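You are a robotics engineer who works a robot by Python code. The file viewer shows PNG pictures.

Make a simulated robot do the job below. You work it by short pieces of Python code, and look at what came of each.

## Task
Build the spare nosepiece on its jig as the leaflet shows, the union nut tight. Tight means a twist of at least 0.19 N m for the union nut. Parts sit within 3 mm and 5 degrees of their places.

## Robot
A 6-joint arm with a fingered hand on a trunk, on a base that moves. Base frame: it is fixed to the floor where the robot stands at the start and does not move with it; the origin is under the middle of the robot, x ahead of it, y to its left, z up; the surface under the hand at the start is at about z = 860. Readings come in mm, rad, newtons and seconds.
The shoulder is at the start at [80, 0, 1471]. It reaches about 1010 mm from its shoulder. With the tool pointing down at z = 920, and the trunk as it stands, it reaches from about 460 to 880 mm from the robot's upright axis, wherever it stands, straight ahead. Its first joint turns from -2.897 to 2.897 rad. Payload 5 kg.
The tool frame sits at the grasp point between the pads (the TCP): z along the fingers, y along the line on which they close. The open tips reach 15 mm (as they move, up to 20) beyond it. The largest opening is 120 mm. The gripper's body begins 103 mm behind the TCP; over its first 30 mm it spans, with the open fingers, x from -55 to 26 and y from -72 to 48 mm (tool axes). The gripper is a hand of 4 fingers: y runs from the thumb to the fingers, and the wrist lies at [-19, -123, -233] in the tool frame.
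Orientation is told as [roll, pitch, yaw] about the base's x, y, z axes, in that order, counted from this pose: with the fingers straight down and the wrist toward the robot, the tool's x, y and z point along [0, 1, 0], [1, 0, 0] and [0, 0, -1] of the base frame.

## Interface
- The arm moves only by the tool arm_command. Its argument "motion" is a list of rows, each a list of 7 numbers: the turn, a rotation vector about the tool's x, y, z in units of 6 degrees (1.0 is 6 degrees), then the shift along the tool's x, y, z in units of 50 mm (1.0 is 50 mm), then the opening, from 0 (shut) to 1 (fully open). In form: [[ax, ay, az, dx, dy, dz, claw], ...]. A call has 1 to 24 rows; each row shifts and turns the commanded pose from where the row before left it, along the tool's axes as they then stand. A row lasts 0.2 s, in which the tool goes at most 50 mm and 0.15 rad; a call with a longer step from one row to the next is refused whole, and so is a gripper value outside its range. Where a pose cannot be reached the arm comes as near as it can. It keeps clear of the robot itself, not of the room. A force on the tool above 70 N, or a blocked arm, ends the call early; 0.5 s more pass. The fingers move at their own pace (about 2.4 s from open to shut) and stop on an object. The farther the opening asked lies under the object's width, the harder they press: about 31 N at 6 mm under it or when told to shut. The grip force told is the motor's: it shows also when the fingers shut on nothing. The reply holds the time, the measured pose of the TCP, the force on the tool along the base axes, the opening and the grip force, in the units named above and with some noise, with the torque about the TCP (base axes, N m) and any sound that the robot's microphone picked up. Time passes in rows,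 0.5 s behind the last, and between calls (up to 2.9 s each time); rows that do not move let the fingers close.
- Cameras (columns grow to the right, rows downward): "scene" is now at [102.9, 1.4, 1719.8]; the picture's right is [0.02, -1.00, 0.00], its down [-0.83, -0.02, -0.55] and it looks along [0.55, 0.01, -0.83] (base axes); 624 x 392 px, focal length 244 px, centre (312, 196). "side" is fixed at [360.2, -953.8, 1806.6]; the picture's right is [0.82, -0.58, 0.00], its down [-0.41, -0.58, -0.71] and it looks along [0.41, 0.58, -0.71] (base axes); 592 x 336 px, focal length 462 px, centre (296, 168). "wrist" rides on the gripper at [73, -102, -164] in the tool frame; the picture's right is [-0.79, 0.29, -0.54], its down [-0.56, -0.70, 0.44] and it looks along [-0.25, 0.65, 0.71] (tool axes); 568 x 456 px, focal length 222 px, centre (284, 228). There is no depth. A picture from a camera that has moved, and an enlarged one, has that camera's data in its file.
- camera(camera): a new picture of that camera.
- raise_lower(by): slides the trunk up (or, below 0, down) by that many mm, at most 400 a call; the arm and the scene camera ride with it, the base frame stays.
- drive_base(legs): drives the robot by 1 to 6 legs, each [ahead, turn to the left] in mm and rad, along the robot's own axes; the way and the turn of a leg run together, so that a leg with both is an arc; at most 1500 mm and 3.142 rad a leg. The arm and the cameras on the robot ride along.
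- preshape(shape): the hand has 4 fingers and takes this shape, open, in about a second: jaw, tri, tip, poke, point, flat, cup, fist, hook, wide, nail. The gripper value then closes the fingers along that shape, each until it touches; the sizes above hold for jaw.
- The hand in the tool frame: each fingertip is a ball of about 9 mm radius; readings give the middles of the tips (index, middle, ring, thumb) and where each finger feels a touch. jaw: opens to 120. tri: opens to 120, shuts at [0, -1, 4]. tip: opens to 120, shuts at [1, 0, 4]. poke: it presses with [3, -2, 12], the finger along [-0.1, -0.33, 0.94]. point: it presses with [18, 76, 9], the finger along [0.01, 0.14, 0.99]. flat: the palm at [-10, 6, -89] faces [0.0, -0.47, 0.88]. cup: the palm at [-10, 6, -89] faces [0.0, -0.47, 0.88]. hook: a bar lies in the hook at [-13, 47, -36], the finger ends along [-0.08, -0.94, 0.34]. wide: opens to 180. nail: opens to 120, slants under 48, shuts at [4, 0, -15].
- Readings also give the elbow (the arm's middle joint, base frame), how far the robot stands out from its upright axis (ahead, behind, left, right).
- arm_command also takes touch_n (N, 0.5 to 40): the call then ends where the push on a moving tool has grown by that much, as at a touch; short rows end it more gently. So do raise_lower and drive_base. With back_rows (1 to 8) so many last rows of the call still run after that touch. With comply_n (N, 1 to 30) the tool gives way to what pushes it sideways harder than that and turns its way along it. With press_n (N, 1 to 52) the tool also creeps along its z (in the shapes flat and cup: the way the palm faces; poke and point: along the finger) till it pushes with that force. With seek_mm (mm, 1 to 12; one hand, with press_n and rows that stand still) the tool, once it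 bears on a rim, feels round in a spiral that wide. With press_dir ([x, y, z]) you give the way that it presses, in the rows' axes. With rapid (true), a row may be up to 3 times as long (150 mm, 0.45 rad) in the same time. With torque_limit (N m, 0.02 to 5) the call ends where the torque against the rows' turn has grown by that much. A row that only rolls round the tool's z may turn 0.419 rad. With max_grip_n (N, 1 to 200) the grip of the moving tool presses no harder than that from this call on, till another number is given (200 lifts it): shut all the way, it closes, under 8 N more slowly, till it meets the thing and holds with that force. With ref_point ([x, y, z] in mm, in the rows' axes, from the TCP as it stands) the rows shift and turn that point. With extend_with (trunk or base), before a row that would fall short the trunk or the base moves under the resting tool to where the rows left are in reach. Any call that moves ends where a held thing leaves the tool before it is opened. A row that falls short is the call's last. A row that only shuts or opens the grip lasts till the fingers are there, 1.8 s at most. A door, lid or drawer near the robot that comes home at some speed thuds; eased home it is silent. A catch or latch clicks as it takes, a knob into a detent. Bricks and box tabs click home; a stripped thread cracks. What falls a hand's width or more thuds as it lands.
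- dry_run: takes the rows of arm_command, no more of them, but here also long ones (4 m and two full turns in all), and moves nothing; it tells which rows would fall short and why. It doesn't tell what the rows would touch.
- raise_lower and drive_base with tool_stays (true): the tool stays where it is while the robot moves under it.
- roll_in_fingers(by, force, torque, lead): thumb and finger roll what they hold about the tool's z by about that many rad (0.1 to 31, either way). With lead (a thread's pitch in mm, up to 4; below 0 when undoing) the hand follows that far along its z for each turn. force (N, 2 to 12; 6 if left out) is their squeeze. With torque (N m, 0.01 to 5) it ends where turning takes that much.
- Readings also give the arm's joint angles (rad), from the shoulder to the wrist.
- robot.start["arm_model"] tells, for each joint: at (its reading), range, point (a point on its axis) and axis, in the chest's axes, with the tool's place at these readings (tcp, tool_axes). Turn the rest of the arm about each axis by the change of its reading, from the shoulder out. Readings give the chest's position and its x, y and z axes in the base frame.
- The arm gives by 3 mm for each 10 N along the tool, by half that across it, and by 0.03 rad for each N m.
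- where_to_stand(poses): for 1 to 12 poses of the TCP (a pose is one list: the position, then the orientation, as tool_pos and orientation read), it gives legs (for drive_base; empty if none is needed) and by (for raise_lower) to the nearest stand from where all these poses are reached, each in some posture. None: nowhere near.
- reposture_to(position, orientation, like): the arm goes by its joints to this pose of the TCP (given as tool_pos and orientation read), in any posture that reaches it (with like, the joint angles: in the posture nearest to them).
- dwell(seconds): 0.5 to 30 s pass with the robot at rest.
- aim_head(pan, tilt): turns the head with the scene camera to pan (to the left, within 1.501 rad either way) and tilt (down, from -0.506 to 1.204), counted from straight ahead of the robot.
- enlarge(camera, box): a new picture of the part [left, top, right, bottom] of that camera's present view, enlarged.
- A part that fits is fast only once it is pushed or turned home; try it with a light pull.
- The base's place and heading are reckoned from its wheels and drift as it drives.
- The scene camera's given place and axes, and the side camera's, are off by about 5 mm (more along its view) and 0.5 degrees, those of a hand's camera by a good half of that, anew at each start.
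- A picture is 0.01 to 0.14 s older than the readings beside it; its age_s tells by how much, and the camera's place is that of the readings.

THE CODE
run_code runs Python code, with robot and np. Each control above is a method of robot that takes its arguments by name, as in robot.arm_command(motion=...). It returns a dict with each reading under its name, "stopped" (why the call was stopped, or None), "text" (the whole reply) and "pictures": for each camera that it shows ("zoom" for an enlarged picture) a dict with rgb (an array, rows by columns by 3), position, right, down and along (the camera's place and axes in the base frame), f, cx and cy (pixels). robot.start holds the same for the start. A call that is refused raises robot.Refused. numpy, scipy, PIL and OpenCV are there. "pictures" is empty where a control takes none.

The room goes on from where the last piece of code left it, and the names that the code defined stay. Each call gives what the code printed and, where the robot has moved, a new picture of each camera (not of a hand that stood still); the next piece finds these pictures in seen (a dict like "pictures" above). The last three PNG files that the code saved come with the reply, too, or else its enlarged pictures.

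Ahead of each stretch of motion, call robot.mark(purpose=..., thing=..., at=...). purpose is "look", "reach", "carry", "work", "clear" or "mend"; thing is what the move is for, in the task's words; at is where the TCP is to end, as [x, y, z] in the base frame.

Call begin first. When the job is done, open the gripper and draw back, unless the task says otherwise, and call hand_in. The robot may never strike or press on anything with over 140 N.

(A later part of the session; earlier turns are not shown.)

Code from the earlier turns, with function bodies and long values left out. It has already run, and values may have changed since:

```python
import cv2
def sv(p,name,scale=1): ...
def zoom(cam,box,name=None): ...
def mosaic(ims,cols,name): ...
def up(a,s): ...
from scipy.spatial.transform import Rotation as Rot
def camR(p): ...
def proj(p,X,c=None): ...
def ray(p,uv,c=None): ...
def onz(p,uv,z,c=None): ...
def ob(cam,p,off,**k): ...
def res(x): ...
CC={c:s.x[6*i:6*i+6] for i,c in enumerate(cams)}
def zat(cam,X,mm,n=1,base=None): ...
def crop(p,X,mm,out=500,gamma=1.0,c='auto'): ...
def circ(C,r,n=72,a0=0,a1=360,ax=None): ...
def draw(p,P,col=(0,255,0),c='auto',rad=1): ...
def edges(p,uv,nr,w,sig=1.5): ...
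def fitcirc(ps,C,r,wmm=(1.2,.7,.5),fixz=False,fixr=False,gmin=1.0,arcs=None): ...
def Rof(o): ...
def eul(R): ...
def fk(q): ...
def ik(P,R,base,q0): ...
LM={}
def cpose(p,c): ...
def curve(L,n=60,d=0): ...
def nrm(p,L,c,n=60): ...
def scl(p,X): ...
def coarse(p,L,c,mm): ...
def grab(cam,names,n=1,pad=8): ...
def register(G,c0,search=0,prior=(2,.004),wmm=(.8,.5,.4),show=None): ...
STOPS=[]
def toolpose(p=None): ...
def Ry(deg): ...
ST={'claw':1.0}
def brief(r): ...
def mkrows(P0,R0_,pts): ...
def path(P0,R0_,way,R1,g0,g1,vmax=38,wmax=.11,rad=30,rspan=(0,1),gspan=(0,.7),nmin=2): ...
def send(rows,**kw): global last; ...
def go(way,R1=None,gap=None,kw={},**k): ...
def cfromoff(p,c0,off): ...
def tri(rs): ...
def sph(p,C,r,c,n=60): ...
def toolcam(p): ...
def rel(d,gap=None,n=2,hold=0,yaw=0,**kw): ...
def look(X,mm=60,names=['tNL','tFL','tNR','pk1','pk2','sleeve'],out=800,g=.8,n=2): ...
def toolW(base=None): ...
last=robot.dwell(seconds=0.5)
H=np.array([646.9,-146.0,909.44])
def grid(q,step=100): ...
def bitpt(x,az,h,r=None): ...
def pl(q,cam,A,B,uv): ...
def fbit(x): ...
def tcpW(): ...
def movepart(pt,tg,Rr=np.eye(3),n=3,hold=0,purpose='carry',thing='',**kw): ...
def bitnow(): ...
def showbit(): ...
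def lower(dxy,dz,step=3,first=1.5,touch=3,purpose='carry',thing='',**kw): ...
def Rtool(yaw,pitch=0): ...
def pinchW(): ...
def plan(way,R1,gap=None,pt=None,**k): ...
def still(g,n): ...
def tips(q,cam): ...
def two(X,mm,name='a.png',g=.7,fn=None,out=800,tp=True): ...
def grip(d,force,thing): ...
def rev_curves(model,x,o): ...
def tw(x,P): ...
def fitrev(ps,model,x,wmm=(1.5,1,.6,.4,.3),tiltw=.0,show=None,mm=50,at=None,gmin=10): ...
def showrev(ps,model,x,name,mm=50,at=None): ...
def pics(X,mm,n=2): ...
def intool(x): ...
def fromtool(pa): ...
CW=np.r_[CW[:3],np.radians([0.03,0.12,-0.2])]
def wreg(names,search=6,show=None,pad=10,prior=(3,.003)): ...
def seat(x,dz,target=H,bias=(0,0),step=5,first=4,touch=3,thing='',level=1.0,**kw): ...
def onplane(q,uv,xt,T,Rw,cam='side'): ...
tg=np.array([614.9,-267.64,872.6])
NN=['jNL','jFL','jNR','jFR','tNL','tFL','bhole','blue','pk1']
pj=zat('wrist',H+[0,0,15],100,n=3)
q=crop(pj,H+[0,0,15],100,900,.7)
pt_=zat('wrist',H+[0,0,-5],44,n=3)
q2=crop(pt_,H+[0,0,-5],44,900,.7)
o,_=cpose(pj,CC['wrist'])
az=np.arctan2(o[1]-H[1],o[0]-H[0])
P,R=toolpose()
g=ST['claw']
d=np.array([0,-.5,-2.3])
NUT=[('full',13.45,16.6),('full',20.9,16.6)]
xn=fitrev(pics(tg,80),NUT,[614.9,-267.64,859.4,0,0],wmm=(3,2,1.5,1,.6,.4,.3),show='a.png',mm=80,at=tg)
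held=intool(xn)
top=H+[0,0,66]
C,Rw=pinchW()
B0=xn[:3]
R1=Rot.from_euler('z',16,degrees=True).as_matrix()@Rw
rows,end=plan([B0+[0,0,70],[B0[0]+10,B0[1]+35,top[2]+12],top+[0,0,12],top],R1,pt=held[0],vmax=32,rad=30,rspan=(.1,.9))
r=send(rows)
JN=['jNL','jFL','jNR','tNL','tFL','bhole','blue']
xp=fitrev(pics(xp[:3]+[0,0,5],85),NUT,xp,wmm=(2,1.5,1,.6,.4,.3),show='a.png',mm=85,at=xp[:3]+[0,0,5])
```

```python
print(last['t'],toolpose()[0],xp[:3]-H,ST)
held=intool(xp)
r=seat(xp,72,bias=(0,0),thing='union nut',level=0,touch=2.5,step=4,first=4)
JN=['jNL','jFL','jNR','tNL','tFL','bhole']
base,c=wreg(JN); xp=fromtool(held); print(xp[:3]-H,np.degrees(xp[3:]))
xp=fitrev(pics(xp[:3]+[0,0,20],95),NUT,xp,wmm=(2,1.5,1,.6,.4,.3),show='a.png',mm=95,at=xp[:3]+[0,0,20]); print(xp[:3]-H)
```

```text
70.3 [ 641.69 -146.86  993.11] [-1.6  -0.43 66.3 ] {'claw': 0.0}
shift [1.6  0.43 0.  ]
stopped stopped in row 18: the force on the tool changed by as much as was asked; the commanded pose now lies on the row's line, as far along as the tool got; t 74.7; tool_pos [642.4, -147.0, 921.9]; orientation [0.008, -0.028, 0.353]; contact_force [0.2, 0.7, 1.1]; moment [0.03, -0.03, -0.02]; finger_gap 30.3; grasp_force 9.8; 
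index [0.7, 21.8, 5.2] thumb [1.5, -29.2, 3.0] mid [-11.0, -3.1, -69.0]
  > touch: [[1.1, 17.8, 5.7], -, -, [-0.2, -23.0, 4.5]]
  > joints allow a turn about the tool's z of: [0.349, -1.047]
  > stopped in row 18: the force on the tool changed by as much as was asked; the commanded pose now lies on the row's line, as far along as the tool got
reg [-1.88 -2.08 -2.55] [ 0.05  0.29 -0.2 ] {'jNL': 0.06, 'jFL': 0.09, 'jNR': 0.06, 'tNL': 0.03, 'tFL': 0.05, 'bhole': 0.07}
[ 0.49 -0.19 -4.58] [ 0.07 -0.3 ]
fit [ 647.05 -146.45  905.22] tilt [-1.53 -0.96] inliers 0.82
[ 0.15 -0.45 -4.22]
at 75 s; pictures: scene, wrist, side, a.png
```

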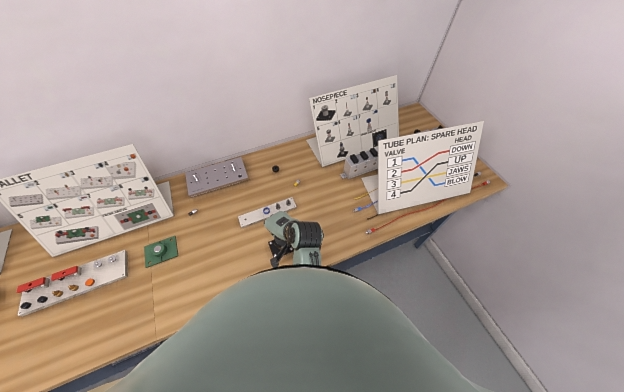

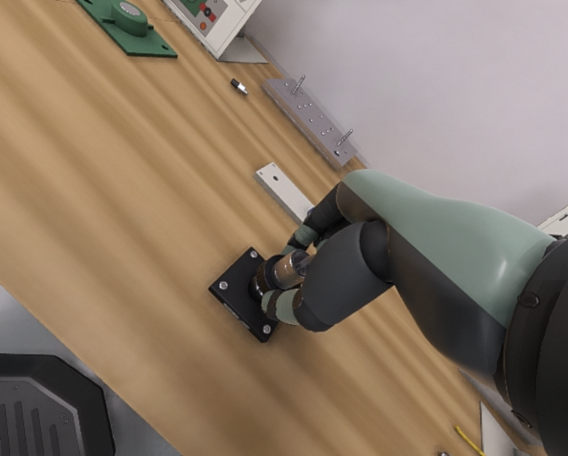

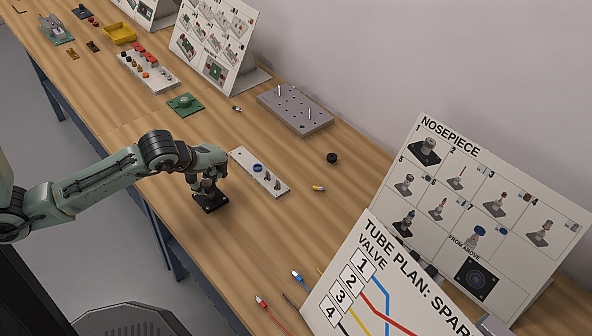

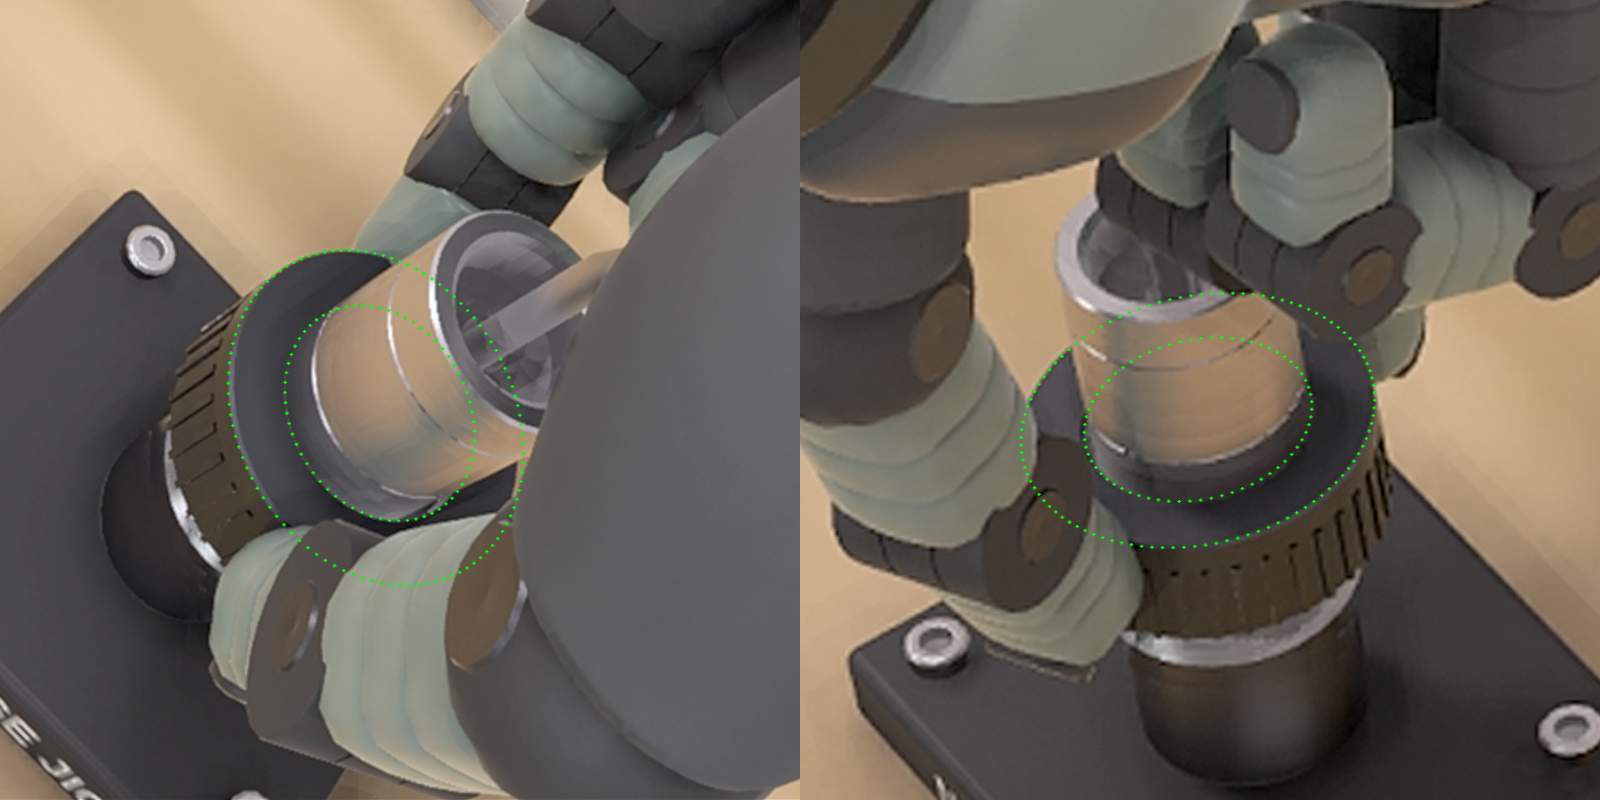

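```python
robot.mark(purpose='work',thing='union nut',at=(toolpose()[0]+[0,0,-1.5]).tolist())
last=robot.roll_in_fingers(by=6.28,force=7,torque=0.12,lead=1.5); brief(last)
def nutnow(x0,name='a.png'):
    base,c=wreg(JN); print('pinch',pinchW()[0]-H,np.degrees(eul(pinchW()[1])))
    x=fitrev(pics(x0[:3]+[0,0,20],95),NUT[1:],x0,wmm=(2,1.5,1,.6,.4,.3),show=name,mm=95,at=x0[:3]+[0,0,20],tiltw=1); print('nut',x[:3]-H); return x
xp=nutnow(np.r_[H+[0,0,-5.2],0,0])
```

```text
stopped None; t 95.2; tool_pos [643.0, -146.1, 922.0]; orientation [0.008, -0.027, 0.352]; contact_force [-1.0, -0.4, 0.7]; moment [0.0, 0.01, 0.0]; finger_gap 35.4; grasp_force 0.1; 
index [6.1, 26.8, 6.5] thumb [-4.8, -32.3, 4.5] mid [-11.2, -2.7, -60.6]
  > touch: [-, [-9.8, 4.0, -30.5], -, [-3.9, -23.8, 3.9]]
  > fingers rolled: 6.231
  > strokes: 10
reg [-1.04 -3.13 -0.44] [ 0.02  0.38 -0.32] {'jNL': 0.14, 'jFL': 0.08, 'jNR': 0.07, 'tNL': 0.04, 'tFL': 0.05, 'bhole': 0.06}
pinch [5.09 1.46 8.22] [ 0.06 -1.86 20.31]
fit [ 646.82 -146.4   903.01] tilt [-1.78 -0.  ] inliers 0.77
nut [-0.08 -0.4  -6.43]
at 95 s; pictures: scene, wrist, side, a.png
```

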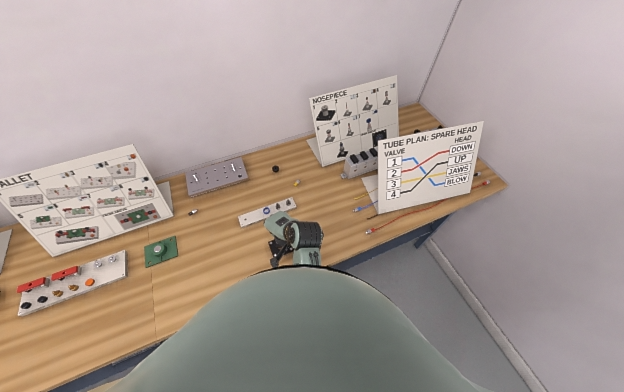

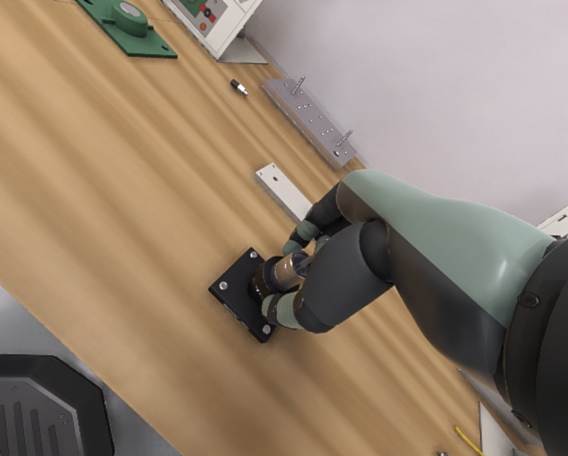

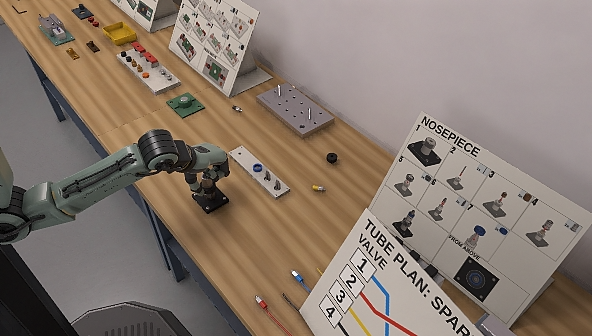

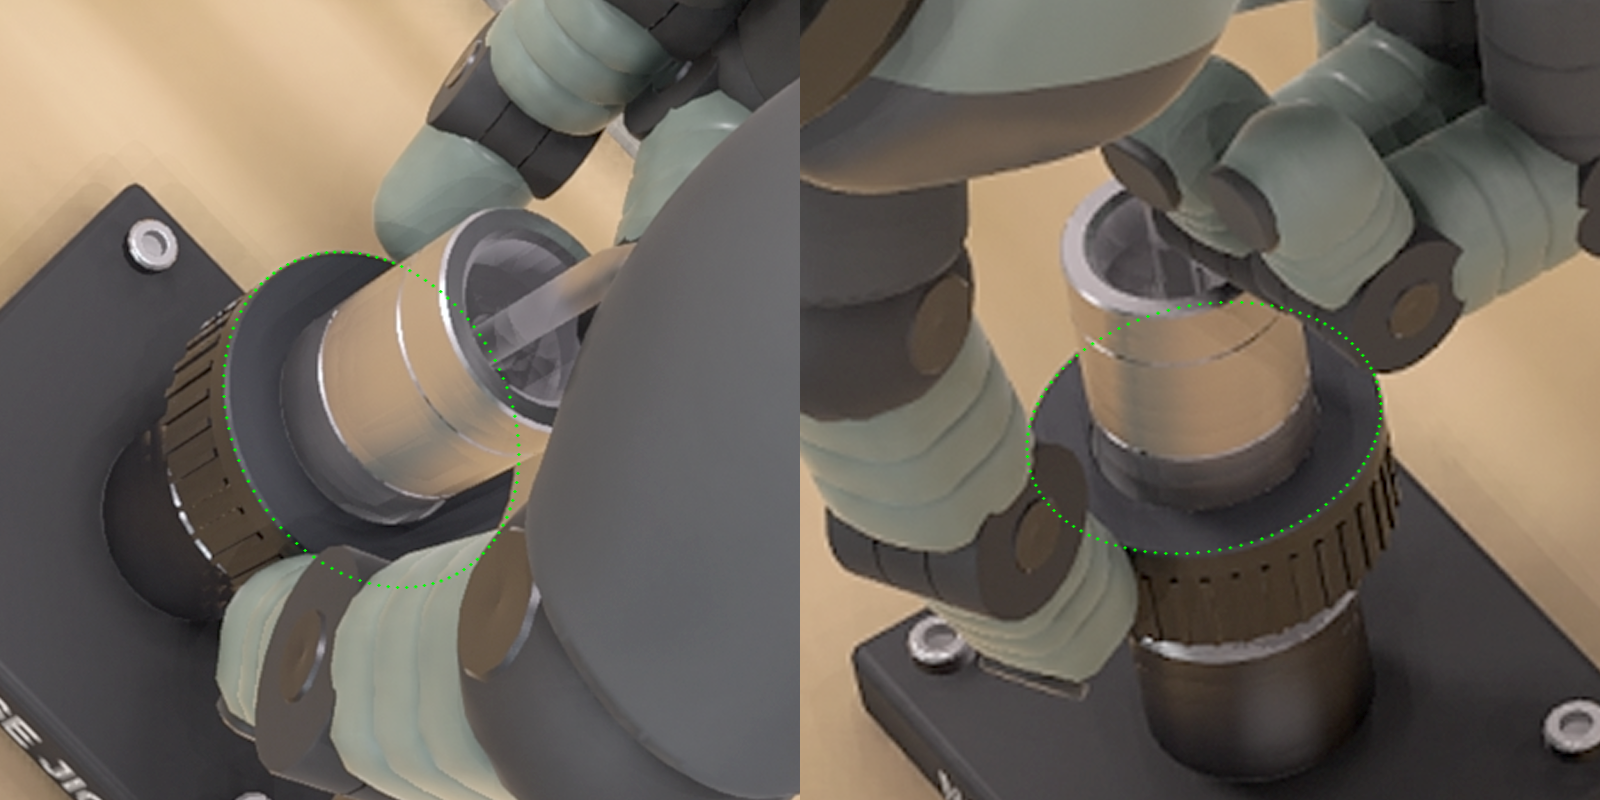

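```python
STOPS.pop()
OFF=np.array([-1.5,-5.2,-0.1]); CW=np.r_[CW[:3],np.radians([0.04,0.25,-0.22])]
base,c=wreg(JN,show='b.png',search=4); print('pinch',pinchW()[0]-H)
def fitnut(z,name='a.png'):
    ps=pics(H+[0,0,10],60,n=3)
    x=fitrev(ps,[('near',20.9,16.6),('near',13.45,16.6)],np.r_[H+[0,0,z],0,0],wmm=(1,.6,.4,.3),show=name,mm=60,at=H+[0,0,8]); print('nut',x[:3]-H)
    x0=fitrev(ps[1:],[('near',20.9,16.6),('near',13.45,16.6)],np.r_[x[:3],0,0],wmm=(.6,.4,.3),tiltw=1000); print('side only, level',x0[:3]-H)
    return x
xp=fitnut(-6)
```

```text
reg [-0.43 -2.86 -0.22] [ 0.06  0.26 -0.22] {'jNL': 0.06, 'jFL': 0.08, 'jNR': 0.05, 'tNL': 0.03, 'tFL': 0.03, 'bhole': 0.08}
pinch [2.62 0.92 8.7 ]
fit [ 647.51 -146.4   903.36] tilt [-1.18 -2.03] inliers 0.82
nut [ 0.61 -0.4  -6.08]
fit [ 649.01 -140.55  896.84] tilt [0. 0.] inliers 0.86
side only, level [  2.11   5.45 -12.6 ]
at 95 s; pictures: b.png, a.png
```

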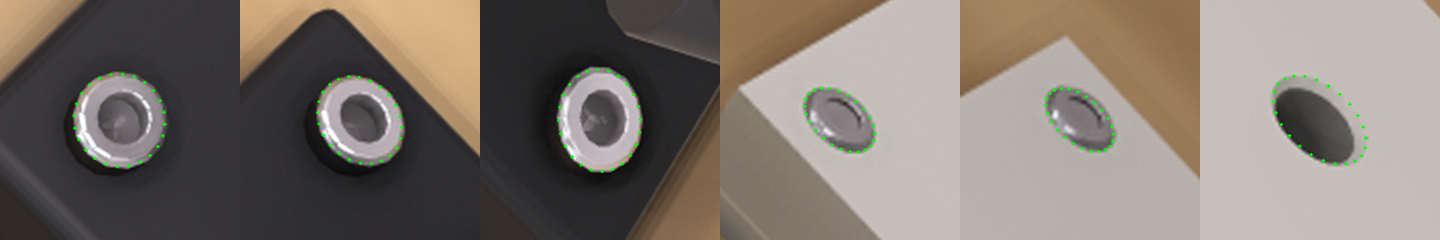

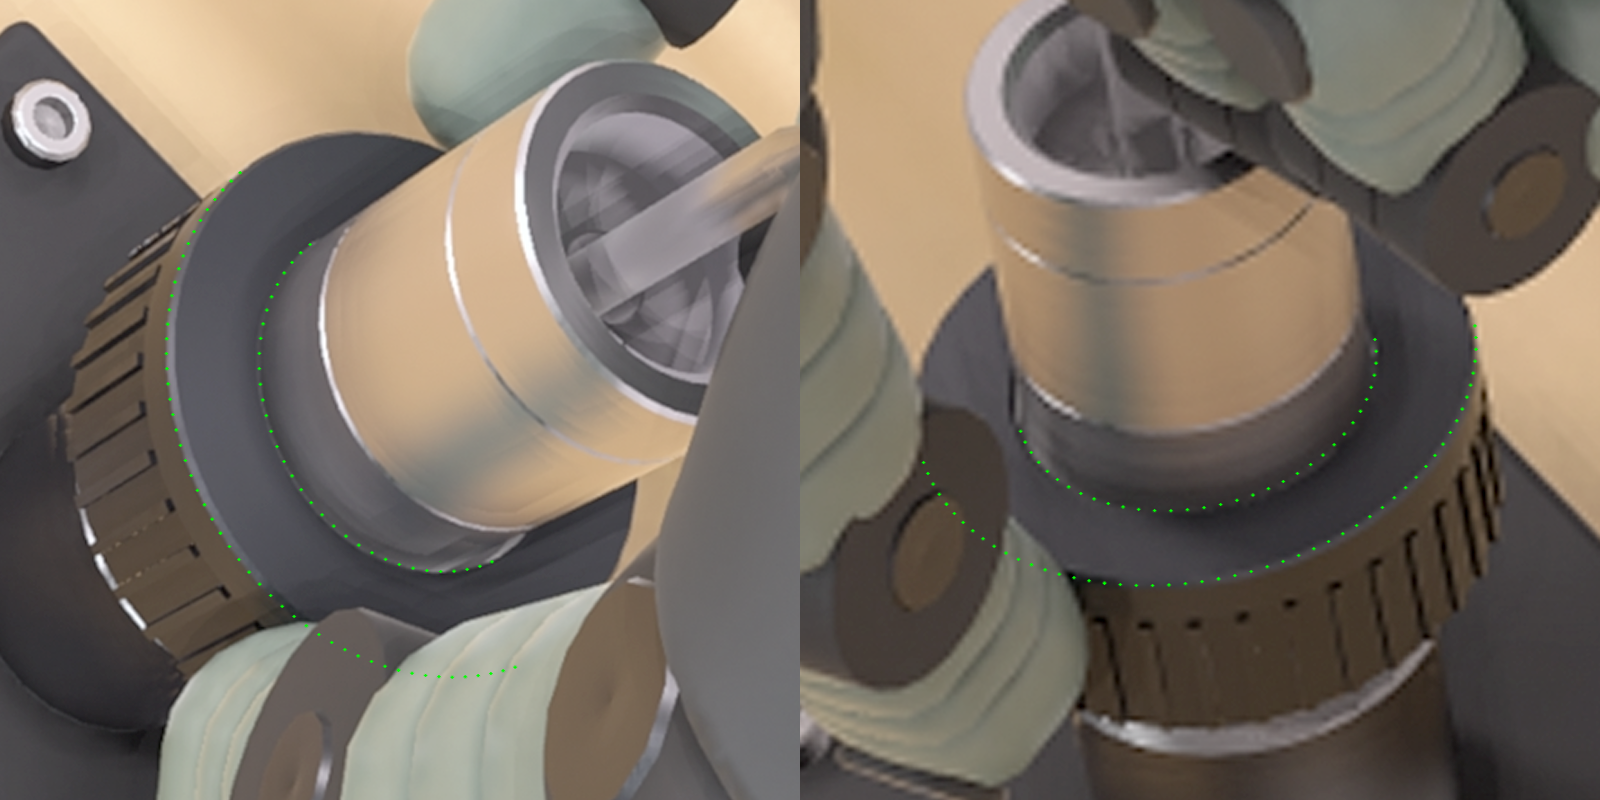

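```python
robot.mark(purpose='work',thing='union nut',at=(toolpose()[0]+[0,0,-4]).tolist())
last=robot.roll_in_fingers(by=18,force=9,torque=0.26,lead=1.8); brief(last)
base,c=wreg(JN,search=4); print('pinch',pinchW()[0]-H,np.degrees(eul(pinchW()[1])))
def fitnut(z,name='a.png'):
    ps=pics(H+[0,0,10],70,n=3)
    x=fitrev(ps,[('near',20.9,16.6),('near',13.45,16.6)],np.r_[H+[0,0,z],0,0],wmm=(2,1.5,1,.6,.4,.3),show=name,mm=70,at=H+[0,0,10],tiltw=3); print('nut',x[:3]-H); return x
xp=fitnut(-9)
```

```text
stopped None; t 156.9; tool_pos [645.1, -147.3, 920.6]; orientation [0.011, -0.027, 0.353]; contact_force [3.0, -4.0, 7.9]; moment [0.05, 0.1, 0.03]; finger_gap 42.9; grasp_force 0.0; 
index [7.9, 26.9, 5.1] thumb [-6.8, -33.2, 4.0] mid [-11.9, -3.1, -63.3]
  > mean force: [-0.69, -0.87, 3.54]
  > touch: [-, [-7.7, 0.9, -34.2], -, [-5.8, -22.7, 4.1]]
  > fingers rolled: 17.785
  > strokes: 30
reg [-2.36 -2.62 -1.03] [ 0.04  0.27 -0.31] {'jNL': 0.05, 'jFL': 0.07, 'jNR': 0.07, 'tNL': 0.03, 'tFL': 0.04, 'bhole': 0.06}
pinch [ 4.21 -0.03  4.46] [ 0.38 -1.7  20.36]
fit [ 647.57 -146.5   900.98] tilt [-1.45 -1.88] inliers 0.87
nut [ 0.67 -0.5  -8.46]
at 157 s; pictures: scene, wrist, side, a.png
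```

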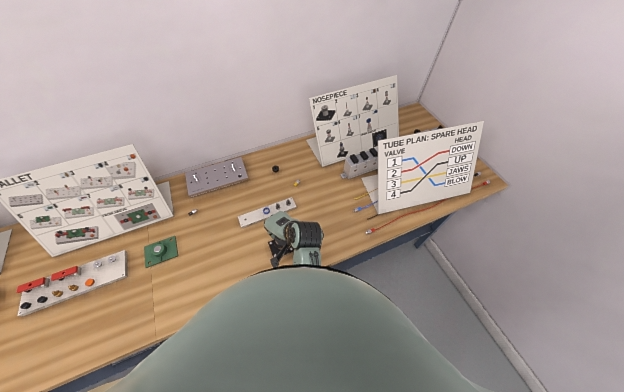

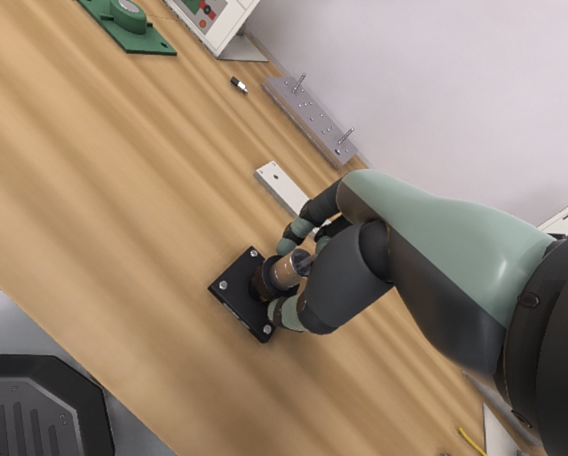

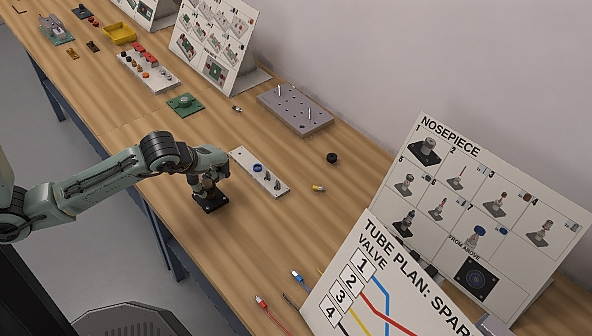

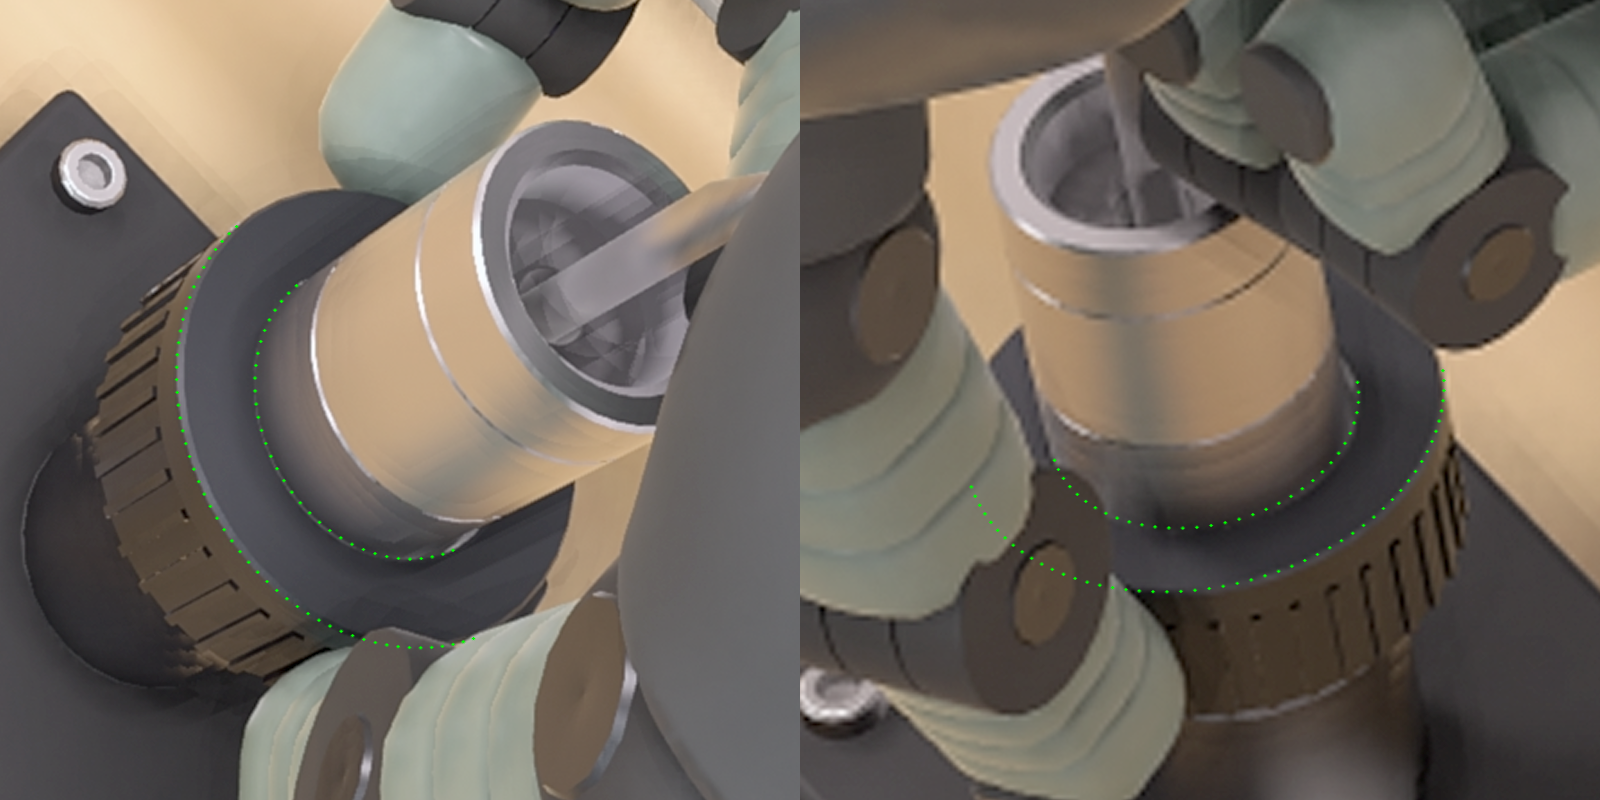

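```python
P,R=toolpose(); d=np.array([-3.2,0,1.8]); robot.mark(purpose='work',thing='union nut',at=(P+d).tolist())
r=send([[0,0,0,*(R.T@d/50),47/120]],max_grip_n=200)
last=robot.roll_in_fingers(by=9,force=10,torque=0.26,lead=0.6); brief(last)
base,c=wreg(JN,search=4); print('pinch',pinchW()[0]-H,np.degrees(eul(pinchW()[1])))
xp=fitnut(-9)
```

```text
stopped None; t 157.6; tool_pos [642.6, -148.4, 921.9]; orientation [0.009, -0.03, 0.352]; contact_force [2.2, -6.7, 11.6]; moment [0.08, 0.03, 0.01]; finger_gap 47.6; grasp_force 0.1; 
index [0.1, 33.2, 5.3] thumb [1.0, -34.3, 4.1] mid [-12.2, -4.6, -57.1]
  > touch: [-, [-8.8, 2.8, -29.1], -, -]
  > joints allow a turn about the tool's z of: [0.349, -1.047]
stopped None; t 193.8; tool_pos [642.4, -148.0, 918.9]; orientation [0.01, -0.028, 0.355]; contact_force [3.7, -4.5, 7.8]; moment [0.11, 0.03, 0.03]; finger_gap 37.2; grasp_force 0.0; 
index [12.6, 26.9, 4.7] thumb [-11.9, -29.1, 4.1] mid [-11.4, -2.3, -62.1]
  > mean force: [1.92, -4.06, 7.5]
  > touch: [-, [-9.4, 3.6, -32.4], -, -]
  > fingers rolled: 9.006
  > strokes: 17
reg [-1.64 -2.58 -1.21] [-0.01  0.23 -0.22] {'jNL': 0.04, 'jFL': 0.07, 'jNR': 0.06, 'tNL': 0.03, 'tFL': 0.04, 'bhole': 0.05}
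pinch [ 1.26 -0.17  5.45] [ 0.31 -1.75 20.58]
fit [ 647.53 -146.5   900.94] tilt [-1.5  -1.81] inliers 0.87
nut [ 0.63 -0.5  -8.5 ]
at 194 s; pictures: scene, wrist, side, a.png
```

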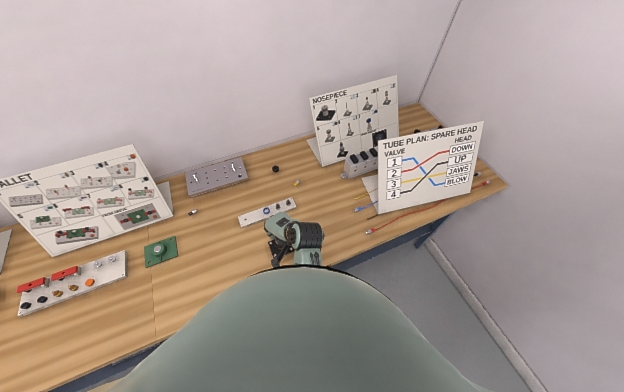

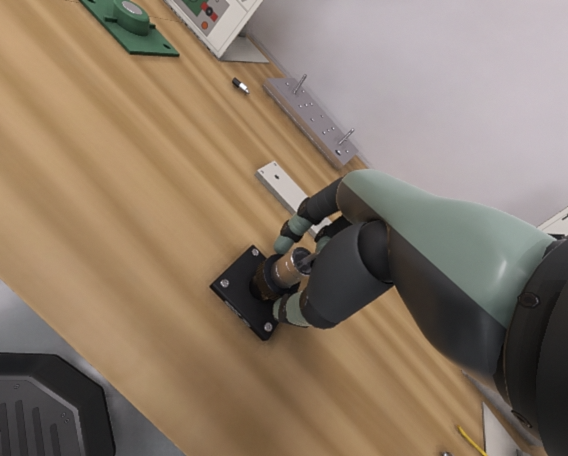

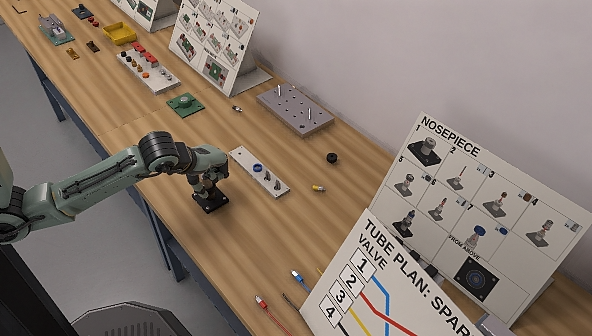

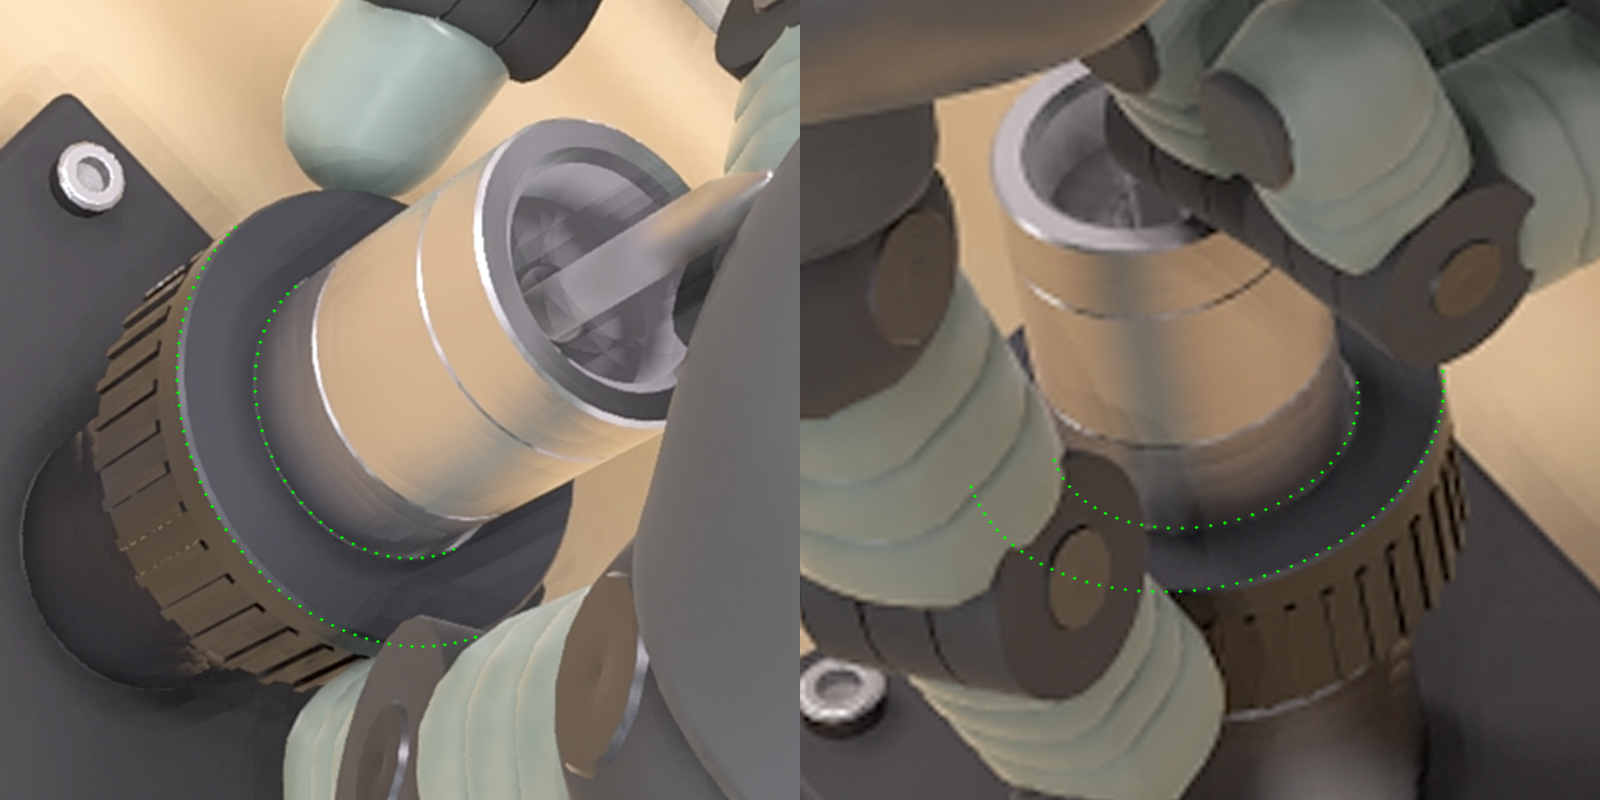

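```python
P,R=toolpose(); d=np.array([-0.8,0,2.0]); robot.mark(purpose='work',thing='union nut',at=(P+d).tolist())
r=send([[0,0,0,*(R.T@d/50),46/120]]+still(0,6),max_grip_n=25)
base,c=wreg(JN,search=4); print('pinch',pinchW()[0]-H,np.degrees(eul(pinchW()[1])))
T,Rw=tcpW(); ref=Rw.T@(np.r_[H[:2],T[2]-4]-T); axz=Rw.T@np.array([0,0,-1.]); print('ref',ref,axz)
print(robot.dry_run(motion=[[*(axz*.5),0,0,0,0]]*12)['text'])
xp=fitnut(-8.5)
```

```text
stopped None; t 196.2; tool_pos [640.7, -146.4, 920.6]; orientation [0.008, -0.026, 0.357]; contact_force [0.6, -2.6, 5.6]; moment [-0.04, -0.01, 0.02]; finger_gap 33.7; grasp_force 25.2; 
index [1.1, 26.2, 5.7] thumb [-1.4, -27.2, 2.3] mid [-10.3, -2.4, -69.5]
  > mean force: [0.68, -1.84, 5.02]
  > touch: [[0.2, 21.4, 5.7], -, -, [0.0, -20.1, 2.9]]
  > joints allow a turn about the tool's z of: [0.349, -1.047]
reg [-2.91 -3.05 -2.75] [ 0.08  0.22 -0.23] {'jNL': 0.04, 'jFL': 0.08, 'jNR': 0.06, 'tNL': 0.03, 'tFL': 0.06, 'bhole': 0.06}
pinch [-0.35  0.71  6.59] [ 0.29 -1.71 20.66]
ref [ 1.01 -0.42  3.99] [-0.01 -0.03  1.  ]
would fall short: row 8, 9, 10, 11, 12 (row 8: the arm would meet the robot's body; short by 0.0 mm and 0.052 rad; the last pose is in reach with the trunk moved by -50.0 mm; with extend_with the robot looks for a place from which the rows are in reach)
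fingertips at the last pose, as now bent (base frame): [[665.0, -152.0, 914.0], [632.0, -156.0, 989.0], [623.0, -176.0, 996.0], [613.0, -140.0, 915.0]]
fit [ 647.34 -146.46  900.93] tilt [-1.31 -1.43] inliers 0.87
nut [ 0.44 -0.46 -8.51]
at 196 s; pictures: scene, wrist, side, a.png
```

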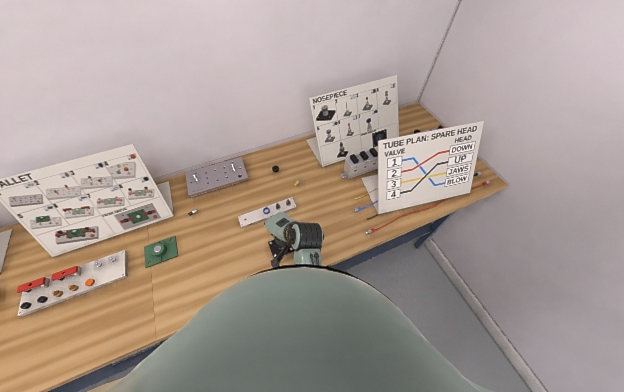

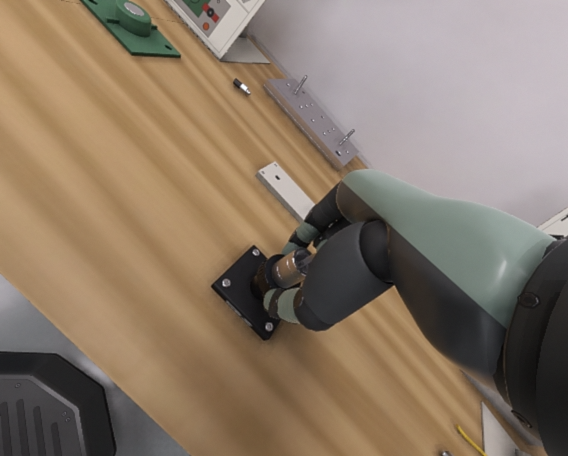

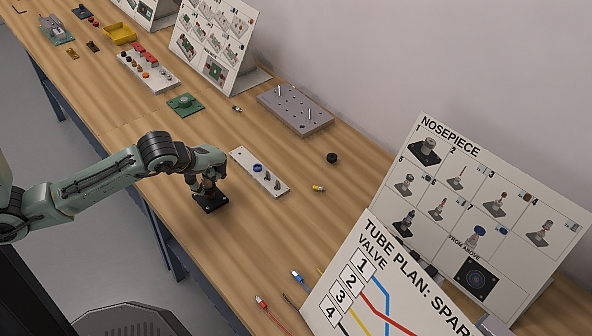

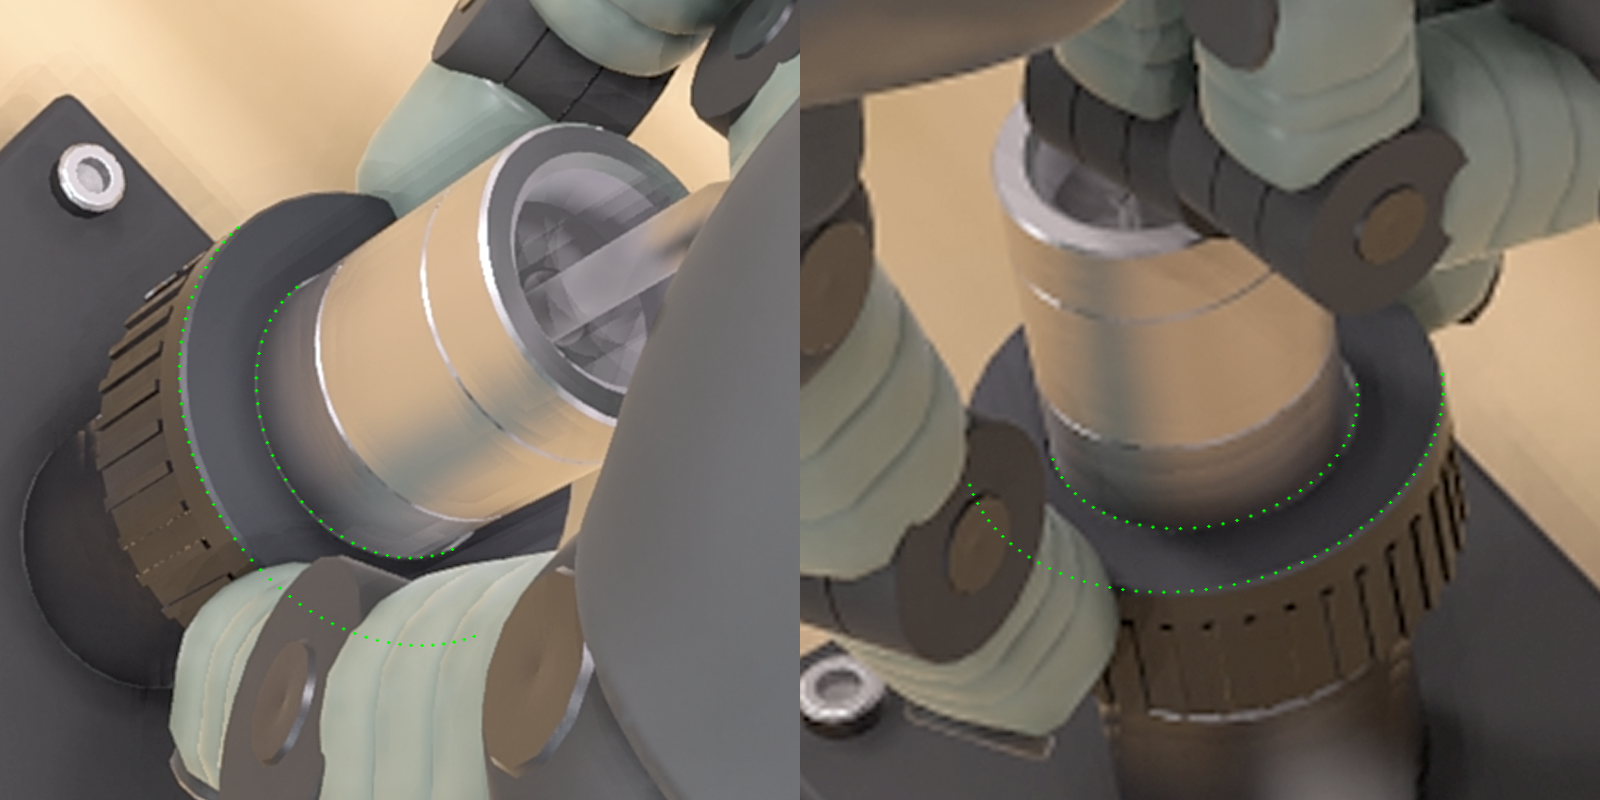

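```python
before=pics(H+[0,0,3],60,n=3)
for p in before: p['cc']=CC[p['cam']].copy()
robot.mark(purpose='work',thing='union nut',at=toolpose()[0].tolist())
r=send([[*(axz*.25),0,0,0,0]]*14,torque_limit=0.25,ref_point=ref.tolist())
base,c=wreg(JN,search=4); print('pinch',pinchW()[0]-H,np.degrees(eul(pinchW()[1])))
def unroll(p,cc,r=21.3,z=(-8,8),a=(200,330)):
    A,Zz=np.meshgrid(np.radians(np.arange(a[0],a[1],.1)),np.arange(z[1],z[0],-.08))
    uv=proj(p,H+np.stack([r*np.cos(A),r*np.sin(A),Zz],-1),cc)-.5
    im=cv2.remap(p['rgb'],uv[...,0].astype(np.float32),uv[...,1].astype(np.float32),cv2.INTER_CUBIC); return (255*(im/255.)**.5).astype(np.uint8)
after=pics(H+[0,0,3],60,n=3)
mosaic([unroll(before[1],CC['side']),unroll(after[1],CC['side']),unroll(before[0],before[0]['cc'],a=(90,220)),unroll(after[0],CC['wrist'],a=(90,220))],1,'b.png')
xp=fitnut(-8.5)
```

```text
stopped stopped in row 7: the torque grew by the amount asked; the commanded pose is now the measured one; t 198.3; tool_pos [640.6, -146.0, 921.1]; orientation [0.004, -0.027, 0.227]; contact_force [1.1, -2.1, 2.3]; moment [0.01, 0.0, 0.33]; finger_gap 33.0; grasp_force 24.5; 
index [1.8, 25.7, 4.8] thumb [-2.3, -26.9, 2.8] mid [-10.3, -2.4, -69.5]
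  > touch: [[0.2, 20.7, 4.9], -, -, [-0.7, -21.3, 2.8]]
  > joints allow a turn about the tool's z of: [0.175, -1.222]
  > stopped in row 7: the torque grew by the amount asked; the commanded pose is now the measured one
reg [-3.3  -3.33 -0.77] [ 0.03  0.3  -0.21] {'jNL': 0.06, 'jFL': 0.08, 'jNR': 0.07, 'tNL': 0.03, 'tFL': 0.06, 'bhole': 0.06}
pinch [-0.31  1.11  7.01] [ 0.08 -1.67 13.15]
fit [ 647.43 -146.44  900.91] tilt [-1.33 -1.53] inliers 0.82
nut [ 0.53 -0.44 -8.53]
at 198 s; pictures: scene, wrist, side, b.png, a.png
```

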